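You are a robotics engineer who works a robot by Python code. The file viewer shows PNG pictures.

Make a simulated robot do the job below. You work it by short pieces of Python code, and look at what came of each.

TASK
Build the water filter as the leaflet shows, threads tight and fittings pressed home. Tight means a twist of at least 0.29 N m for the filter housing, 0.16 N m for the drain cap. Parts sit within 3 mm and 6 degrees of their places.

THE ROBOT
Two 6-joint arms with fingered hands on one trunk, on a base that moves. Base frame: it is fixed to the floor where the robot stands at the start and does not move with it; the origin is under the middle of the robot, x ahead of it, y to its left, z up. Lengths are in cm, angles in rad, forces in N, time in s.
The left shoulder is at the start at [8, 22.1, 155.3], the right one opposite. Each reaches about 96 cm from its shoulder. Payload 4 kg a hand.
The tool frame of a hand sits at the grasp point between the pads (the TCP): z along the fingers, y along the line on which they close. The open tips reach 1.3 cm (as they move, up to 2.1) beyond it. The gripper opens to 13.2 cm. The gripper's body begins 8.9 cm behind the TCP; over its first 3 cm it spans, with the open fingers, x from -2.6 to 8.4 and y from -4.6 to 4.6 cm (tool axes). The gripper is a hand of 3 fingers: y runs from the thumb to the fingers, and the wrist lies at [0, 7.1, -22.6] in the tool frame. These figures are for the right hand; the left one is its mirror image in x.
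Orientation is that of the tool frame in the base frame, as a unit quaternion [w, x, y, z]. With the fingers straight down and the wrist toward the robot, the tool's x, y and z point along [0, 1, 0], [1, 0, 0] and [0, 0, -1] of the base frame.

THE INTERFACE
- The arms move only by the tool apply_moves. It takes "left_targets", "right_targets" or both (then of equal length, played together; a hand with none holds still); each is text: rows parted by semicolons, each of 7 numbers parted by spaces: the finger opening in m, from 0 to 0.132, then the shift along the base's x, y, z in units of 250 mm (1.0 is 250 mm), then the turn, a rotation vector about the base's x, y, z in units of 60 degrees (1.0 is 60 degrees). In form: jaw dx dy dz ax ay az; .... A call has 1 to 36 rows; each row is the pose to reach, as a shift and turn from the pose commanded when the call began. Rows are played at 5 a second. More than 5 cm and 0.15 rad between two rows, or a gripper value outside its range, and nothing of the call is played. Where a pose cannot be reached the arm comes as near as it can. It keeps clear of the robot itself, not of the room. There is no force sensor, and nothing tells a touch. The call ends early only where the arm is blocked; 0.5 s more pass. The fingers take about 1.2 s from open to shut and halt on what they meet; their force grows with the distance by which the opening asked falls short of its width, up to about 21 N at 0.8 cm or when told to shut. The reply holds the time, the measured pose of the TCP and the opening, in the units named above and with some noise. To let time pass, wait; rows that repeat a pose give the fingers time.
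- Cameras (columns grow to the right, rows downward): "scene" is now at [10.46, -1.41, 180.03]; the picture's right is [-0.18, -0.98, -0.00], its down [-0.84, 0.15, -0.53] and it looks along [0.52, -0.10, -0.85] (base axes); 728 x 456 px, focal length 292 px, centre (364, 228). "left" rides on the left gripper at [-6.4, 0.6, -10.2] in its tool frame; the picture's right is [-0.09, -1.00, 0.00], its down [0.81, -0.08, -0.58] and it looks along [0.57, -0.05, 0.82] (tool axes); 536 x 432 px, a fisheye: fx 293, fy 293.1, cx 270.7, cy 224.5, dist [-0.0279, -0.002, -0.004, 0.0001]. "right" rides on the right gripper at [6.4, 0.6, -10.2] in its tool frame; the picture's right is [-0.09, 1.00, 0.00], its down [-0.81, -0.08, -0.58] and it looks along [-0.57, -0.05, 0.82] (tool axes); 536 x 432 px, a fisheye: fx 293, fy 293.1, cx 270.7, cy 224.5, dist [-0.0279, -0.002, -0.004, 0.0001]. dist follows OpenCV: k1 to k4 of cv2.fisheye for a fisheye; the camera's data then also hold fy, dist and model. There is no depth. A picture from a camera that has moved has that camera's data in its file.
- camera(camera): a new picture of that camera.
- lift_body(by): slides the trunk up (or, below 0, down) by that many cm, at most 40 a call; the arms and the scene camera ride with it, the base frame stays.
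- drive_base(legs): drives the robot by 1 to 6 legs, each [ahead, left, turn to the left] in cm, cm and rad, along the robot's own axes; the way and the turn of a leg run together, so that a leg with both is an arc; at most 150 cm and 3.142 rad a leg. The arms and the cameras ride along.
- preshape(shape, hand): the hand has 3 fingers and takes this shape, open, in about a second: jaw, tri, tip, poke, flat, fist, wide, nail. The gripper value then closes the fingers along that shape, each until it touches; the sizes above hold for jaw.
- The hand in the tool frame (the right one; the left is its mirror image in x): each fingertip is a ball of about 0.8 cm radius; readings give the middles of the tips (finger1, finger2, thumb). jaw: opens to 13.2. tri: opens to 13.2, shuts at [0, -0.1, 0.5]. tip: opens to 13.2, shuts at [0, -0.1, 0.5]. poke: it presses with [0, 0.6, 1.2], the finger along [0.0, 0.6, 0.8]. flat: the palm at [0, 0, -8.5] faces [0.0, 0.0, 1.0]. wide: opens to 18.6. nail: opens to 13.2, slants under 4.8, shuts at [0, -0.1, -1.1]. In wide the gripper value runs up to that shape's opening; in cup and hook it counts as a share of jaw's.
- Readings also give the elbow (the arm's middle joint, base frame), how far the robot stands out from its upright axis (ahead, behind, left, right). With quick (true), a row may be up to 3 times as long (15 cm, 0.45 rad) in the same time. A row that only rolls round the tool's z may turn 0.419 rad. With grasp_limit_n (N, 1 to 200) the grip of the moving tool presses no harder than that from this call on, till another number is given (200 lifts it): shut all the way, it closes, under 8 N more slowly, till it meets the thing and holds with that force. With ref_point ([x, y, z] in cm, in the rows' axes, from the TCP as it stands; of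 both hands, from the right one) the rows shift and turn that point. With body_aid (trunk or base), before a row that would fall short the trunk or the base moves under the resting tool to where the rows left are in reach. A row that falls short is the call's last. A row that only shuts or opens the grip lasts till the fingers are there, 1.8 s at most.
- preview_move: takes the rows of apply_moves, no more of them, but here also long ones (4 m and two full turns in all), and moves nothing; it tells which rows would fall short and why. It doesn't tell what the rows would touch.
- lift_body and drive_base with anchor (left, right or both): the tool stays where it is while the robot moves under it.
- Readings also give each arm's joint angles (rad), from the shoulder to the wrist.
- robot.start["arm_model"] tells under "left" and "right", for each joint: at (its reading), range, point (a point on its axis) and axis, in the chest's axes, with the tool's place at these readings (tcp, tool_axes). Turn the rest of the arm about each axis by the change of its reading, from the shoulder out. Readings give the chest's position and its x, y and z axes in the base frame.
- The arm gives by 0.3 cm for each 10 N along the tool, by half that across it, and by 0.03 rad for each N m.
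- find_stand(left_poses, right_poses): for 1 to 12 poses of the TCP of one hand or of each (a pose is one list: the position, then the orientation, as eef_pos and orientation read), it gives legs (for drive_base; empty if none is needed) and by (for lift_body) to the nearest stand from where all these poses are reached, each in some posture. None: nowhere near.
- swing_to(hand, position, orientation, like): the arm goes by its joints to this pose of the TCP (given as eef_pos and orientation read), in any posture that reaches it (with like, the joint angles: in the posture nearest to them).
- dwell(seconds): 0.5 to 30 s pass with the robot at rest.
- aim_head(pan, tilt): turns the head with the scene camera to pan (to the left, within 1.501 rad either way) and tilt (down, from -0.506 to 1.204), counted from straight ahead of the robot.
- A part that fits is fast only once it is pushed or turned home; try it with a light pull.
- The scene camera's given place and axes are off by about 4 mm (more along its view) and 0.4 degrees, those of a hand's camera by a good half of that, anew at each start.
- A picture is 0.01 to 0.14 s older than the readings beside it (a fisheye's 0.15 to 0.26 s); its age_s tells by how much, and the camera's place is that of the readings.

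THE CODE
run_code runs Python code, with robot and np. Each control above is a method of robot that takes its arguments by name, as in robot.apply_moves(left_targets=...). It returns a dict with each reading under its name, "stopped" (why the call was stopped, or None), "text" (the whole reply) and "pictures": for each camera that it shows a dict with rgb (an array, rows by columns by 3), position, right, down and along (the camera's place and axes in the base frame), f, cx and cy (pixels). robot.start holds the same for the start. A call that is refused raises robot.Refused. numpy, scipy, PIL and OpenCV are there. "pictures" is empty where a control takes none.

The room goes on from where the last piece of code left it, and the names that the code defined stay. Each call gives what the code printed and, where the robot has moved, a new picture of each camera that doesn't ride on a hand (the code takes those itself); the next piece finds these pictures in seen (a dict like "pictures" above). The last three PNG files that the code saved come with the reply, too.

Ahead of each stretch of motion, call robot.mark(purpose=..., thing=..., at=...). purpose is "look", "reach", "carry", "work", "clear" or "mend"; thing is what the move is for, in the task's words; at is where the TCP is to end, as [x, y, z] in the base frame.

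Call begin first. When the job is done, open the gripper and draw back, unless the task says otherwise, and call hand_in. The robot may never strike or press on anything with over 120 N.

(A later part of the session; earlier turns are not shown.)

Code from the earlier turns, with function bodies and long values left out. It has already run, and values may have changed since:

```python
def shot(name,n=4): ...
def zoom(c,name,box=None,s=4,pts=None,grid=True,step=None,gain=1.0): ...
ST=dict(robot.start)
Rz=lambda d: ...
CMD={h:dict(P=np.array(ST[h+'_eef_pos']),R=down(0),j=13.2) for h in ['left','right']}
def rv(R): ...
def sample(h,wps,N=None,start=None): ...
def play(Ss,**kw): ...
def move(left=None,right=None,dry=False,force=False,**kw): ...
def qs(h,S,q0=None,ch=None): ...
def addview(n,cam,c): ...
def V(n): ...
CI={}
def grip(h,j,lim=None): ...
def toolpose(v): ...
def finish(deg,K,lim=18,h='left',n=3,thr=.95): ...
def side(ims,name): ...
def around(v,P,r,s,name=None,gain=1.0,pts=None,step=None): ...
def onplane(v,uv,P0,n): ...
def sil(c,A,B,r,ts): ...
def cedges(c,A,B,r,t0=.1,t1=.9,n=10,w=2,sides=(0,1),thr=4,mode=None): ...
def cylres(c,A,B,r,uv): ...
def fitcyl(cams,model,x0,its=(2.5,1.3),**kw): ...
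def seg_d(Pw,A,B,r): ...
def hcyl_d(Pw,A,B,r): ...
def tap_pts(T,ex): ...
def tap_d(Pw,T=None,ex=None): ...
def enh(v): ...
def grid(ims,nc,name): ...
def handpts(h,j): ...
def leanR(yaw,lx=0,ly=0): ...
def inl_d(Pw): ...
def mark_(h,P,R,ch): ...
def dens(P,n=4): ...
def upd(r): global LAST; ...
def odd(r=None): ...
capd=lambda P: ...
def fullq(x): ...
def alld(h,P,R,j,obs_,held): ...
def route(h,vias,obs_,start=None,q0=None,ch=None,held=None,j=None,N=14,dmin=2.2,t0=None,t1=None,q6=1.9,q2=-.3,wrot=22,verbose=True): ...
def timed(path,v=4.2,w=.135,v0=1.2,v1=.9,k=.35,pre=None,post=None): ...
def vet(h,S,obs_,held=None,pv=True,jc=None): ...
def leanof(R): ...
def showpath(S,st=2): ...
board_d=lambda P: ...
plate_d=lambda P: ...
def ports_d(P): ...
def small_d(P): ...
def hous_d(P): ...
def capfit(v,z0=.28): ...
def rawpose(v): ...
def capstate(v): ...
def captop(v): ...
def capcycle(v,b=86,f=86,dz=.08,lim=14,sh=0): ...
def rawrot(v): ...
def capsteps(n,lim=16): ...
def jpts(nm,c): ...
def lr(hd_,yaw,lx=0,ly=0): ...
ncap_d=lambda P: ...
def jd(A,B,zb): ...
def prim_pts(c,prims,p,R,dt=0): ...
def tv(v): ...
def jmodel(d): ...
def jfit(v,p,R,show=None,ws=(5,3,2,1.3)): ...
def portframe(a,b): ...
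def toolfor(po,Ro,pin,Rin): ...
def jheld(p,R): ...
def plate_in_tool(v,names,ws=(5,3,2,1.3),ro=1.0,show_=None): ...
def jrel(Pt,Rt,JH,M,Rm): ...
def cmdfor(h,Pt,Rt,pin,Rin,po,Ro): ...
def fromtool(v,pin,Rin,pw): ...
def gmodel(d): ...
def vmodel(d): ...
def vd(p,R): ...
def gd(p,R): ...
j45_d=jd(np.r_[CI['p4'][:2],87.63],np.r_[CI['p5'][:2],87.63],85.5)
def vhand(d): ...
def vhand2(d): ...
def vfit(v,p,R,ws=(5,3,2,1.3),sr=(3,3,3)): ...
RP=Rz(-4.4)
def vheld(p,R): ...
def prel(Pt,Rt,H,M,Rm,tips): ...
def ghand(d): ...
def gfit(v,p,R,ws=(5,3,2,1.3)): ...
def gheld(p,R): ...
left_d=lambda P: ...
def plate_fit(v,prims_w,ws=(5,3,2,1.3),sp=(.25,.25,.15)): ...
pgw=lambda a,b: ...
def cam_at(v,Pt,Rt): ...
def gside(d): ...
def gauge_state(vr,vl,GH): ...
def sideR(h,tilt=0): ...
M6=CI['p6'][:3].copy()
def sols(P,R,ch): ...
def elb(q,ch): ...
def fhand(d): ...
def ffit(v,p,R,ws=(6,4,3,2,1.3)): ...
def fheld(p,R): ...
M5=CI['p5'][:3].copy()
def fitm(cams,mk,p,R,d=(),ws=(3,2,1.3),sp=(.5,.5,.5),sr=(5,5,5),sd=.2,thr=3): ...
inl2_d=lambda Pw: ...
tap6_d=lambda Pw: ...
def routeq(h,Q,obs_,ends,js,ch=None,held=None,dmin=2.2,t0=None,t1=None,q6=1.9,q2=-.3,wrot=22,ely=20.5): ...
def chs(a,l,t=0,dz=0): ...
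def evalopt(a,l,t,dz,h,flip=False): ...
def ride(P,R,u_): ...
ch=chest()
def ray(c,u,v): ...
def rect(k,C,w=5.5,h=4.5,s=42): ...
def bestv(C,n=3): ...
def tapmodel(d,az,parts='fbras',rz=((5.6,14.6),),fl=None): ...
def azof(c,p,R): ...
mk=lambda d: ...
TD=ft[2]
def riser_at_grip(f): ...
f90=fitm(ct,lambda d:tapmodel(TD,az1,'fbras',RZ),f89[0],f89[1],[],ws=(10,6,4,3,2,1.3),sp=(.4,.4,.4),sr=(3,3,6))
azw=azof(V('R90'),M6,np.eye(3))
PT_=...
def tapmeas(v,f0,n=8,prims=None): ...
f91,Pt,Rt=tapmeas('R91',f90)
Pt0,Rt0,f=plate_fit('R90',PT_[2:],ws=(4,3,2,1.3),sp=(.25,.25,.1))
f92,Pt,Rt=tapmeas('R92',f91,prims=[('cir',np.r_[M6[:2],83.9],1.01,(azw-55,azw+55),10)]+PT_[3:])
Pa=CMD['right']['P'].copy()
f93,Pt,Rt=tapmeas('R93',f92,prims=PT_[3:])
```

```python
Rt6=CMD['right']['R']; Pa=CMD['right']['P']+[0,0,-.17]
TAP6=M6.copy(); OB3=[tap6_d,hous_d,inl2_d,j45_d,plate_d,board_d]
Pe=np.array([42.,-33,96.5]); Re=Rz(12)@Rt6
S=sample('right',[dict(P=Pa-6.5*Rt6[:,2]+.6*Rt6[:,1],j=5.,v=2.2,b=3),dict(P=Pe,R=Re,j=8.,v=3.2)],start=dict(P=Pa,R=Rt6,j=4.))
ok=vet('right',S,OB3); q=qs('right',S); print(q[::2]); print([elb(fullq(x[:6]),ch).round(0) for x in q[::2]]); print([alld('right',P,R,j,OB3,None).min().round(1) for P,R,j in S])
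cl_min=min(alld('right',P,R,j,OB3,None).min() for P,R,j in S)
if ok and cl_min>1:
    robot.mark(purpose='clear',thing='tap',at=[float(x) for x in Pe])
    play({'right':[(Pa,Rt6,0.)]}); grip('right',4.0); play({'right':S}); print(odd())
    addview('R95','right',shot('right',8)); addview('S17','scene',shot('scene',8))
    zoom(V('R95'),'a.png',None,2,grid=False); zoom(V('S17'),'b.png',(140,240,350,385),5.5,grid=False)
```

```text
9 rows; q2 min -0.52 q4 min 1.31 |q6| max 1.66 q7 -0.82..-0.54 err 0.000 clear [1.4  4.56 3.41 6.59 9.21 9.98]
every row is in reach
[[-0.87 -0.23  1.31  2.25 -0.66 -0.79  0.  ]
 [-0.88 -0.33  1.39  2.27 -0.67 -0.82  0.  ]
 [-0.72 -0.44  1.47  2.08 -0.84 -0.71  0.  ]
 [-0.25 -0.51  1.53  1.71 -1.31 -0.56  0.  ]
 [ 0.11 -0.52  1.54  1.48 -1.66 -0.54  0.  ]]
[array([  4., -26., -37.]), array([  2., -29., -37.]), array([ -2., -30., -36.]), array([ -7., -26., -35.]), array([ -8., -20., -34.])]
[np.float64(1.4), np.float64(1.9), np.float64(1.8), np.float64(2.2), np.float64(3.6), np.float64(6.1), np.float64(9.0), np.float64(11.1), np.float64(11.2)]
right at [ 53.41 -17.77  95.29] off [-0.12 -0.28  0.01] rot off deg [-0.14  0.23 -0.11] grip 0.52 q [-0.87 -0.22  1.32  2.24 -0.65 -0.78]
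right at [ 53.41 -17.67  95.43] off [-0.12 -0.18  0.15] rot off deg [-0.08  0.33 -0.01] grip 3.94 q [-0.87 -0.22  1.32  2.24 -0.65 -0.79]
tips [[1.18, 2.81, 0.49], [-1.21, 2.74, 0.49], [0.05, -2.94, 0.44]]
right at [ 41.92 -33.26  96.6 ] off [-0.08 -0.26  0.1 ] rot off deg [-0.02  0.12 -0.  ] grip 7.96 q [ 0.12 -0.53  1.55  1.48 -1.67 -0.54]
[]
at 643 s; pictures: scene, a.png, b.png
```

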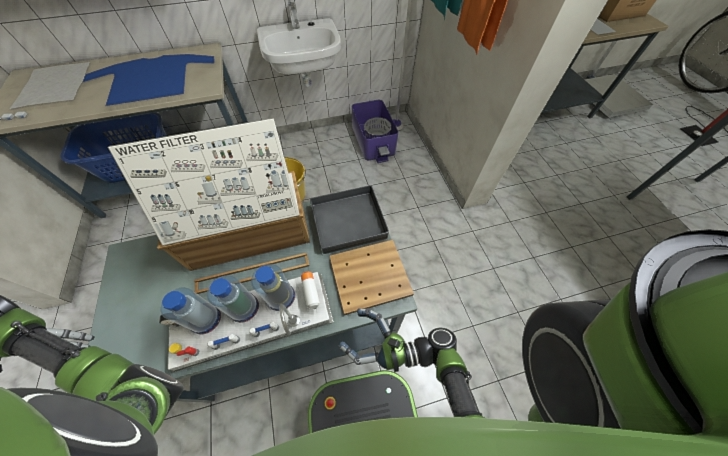

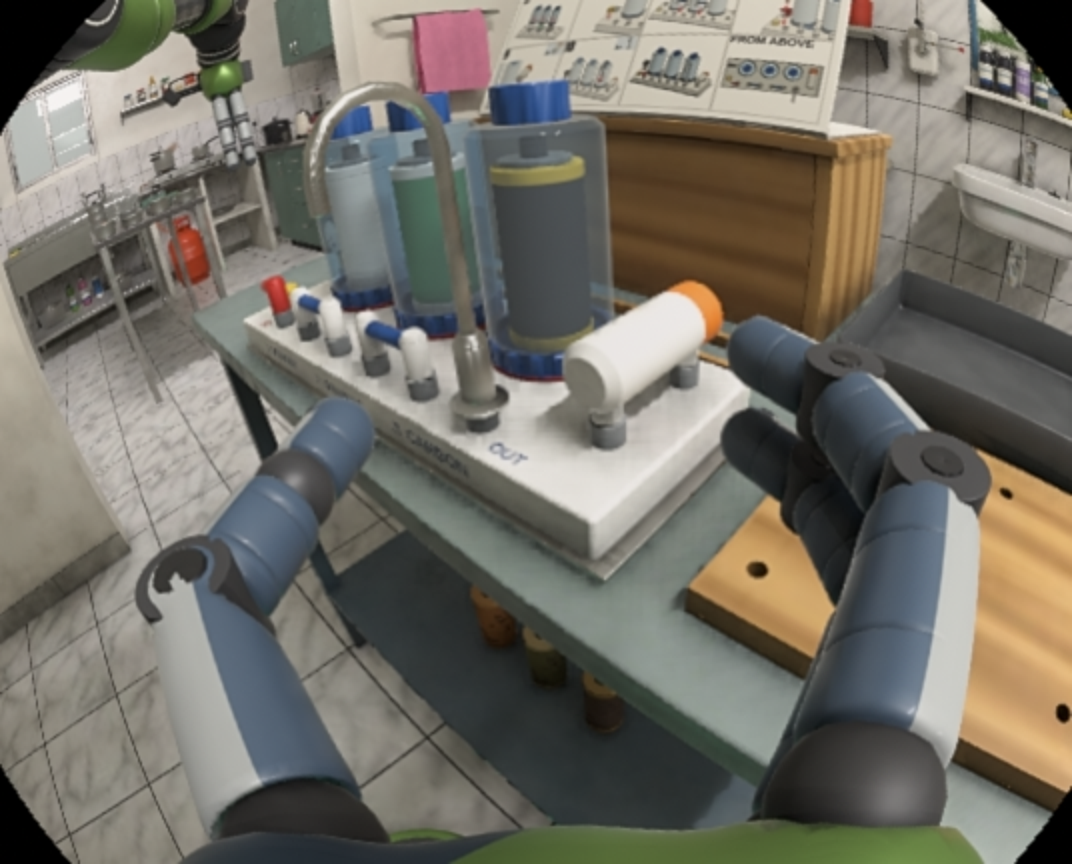

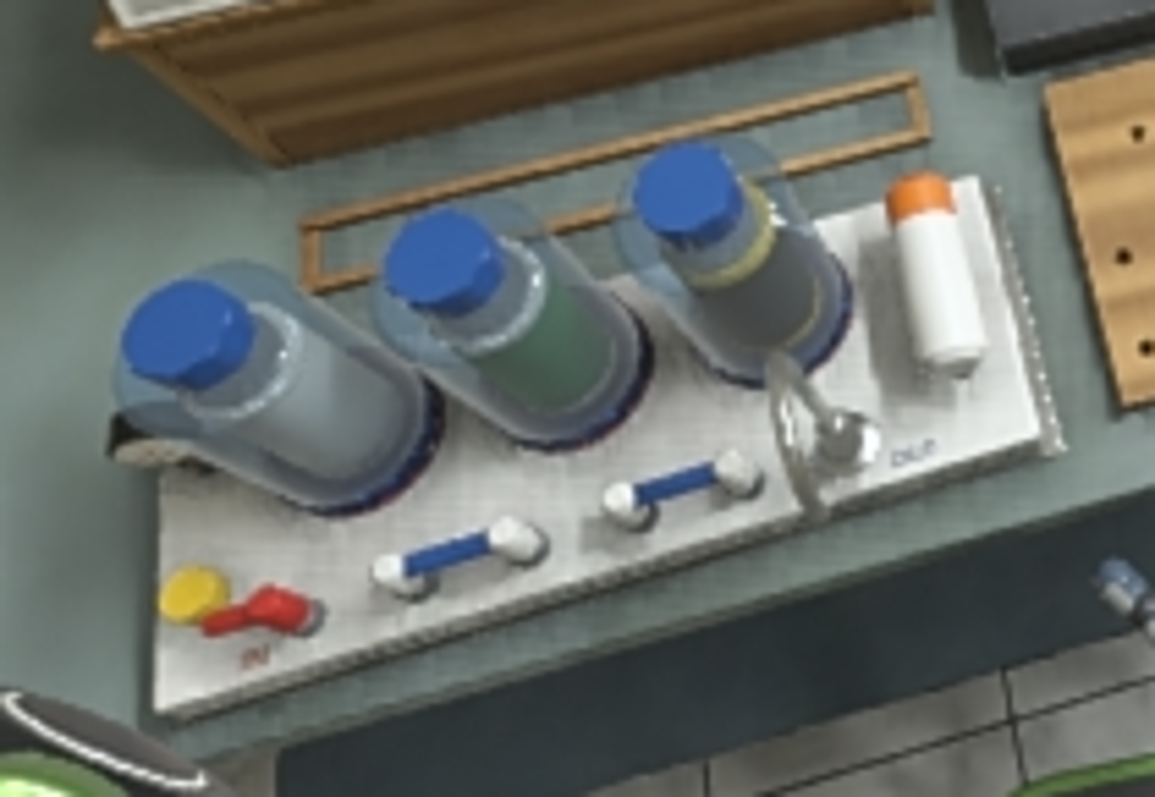

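```python
c=V('R95'); az=azof(c,M6,RP)
ft=fitm(c,lambda d:tapmodel(TD,az,'fbras'),M6,RP,[],ws=(5,3,2,1.3),sp=(.2,.2,.15),sr=(2,2,4))
print('tap vs place',RP.T@(ft[0]-M6),np.degrees(rv(RP.T@ft[1])),ft[4])
addview('L63','left',shot('left',8))
side([zoom(c,None,(120,30,380,235),4,pts=ft[5][0],grid=False)],'a.png')
zoom(V('L63'),'b.png',None,2,grid=False)
s=V('S17'); side([zoom(robot.start['pictures']['scene'],None,(180,70,520,340),2.2,grid=False),zoom(s,None,(80,110,440,400),2.05,grid=False)],'c.png')
```

```text
tap vs place [ 0.21  0.03 -0.01] [ 0.46 -0.29  1.94] n 112/123 med 0.22
at 643 s; pictures: a.png, b.png, c.png
```

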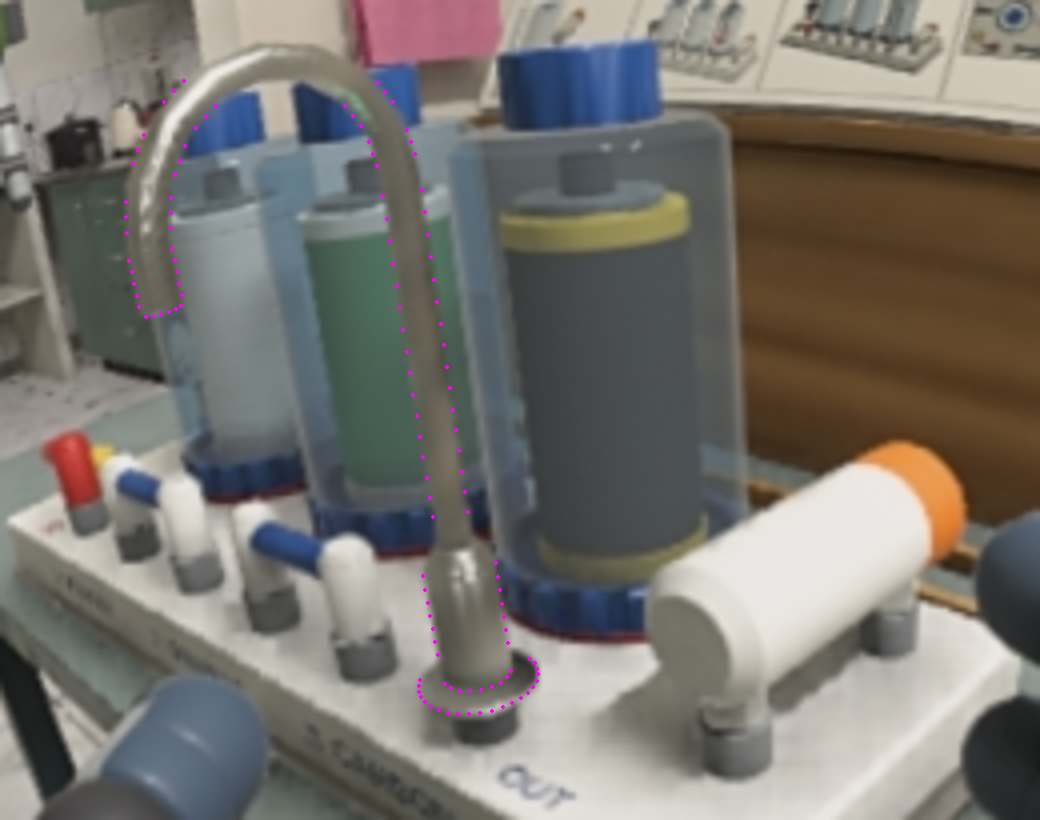

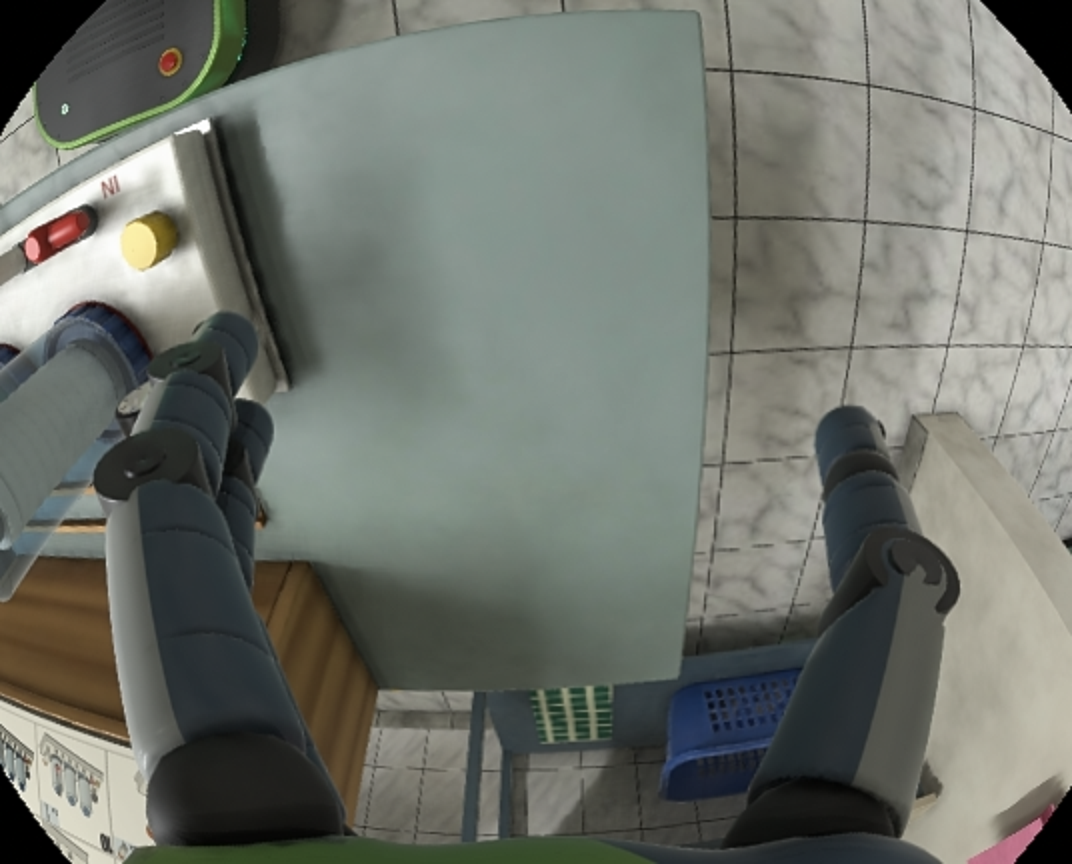

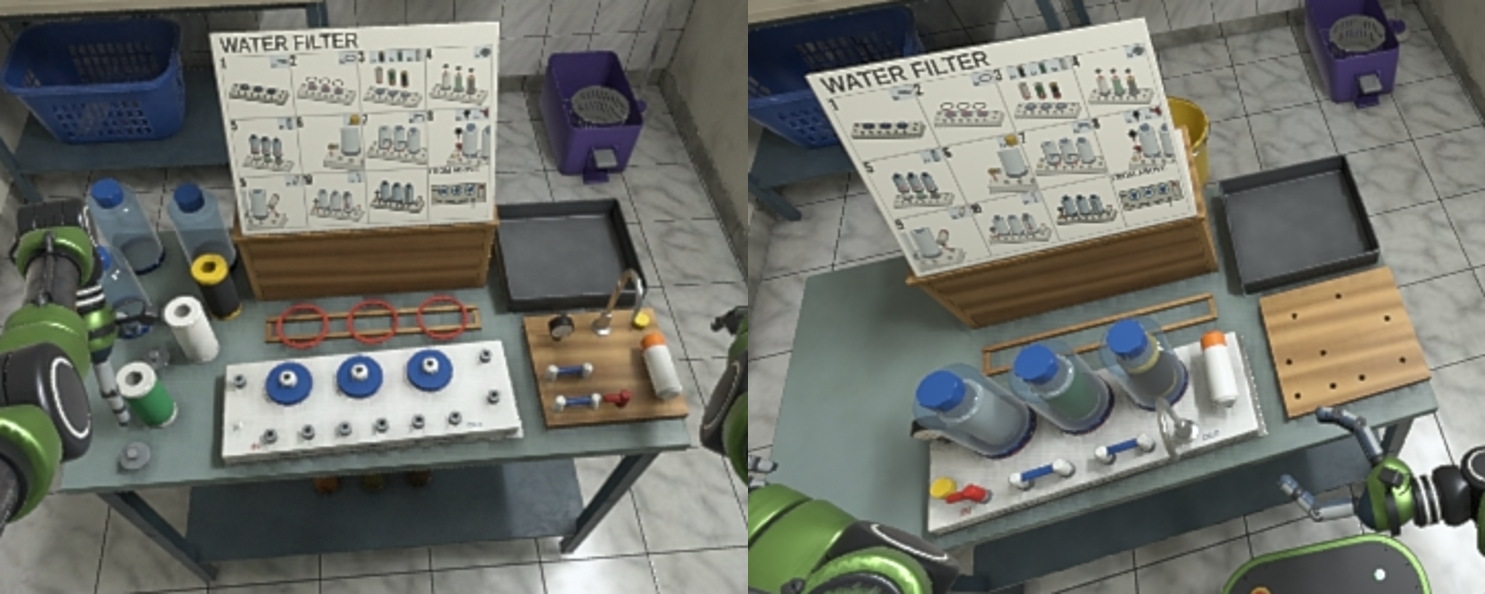

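```python
prs=[]
for M in [M6,M5,CI['pf1'][:3],CI['pf2'][:3]]:
    a_=azof(V('R95'),M,np.eye(3)); prs.append(('cir',np.r_[M[:2],83.9],1.01,(a_-70,a_+70),10))
Pt,Rt,f=plate_fit('R95',prs,ws=(4,3,2,1.3),sp=(.25,.25,.15))
P,R=toolpose('R95'); prel(Pt,Rt,(R.T@(ft[0]-P),R.T@ft[1]),M6,RP,[[0,0,10]])
print(ST['left_grip_width'],ST['right_grip_width'],ST['left_eef_pos'],ST['right_eef_pos'])
```

```text
R95 tool true-raw [-0.14  0.07 -0.12] [-0.04  0.06  0.03] true-cmd [-0.18 -0.2  -0.06] n 40/40 med 0.10
part in the port frame: centre [ 0.04  0.09 -0.14] rot [ 0.42 -0.23  1.97] stem tips [array([0.  , 0.01, 9.85])]
13.09 7.96 [65.22, 37.43, 100.54] [41.92, -33.26, 96.6]
at 643 s; pictures: none, as the robot has not moved
```

Request:
hand_in()

```text
Handed in.
```

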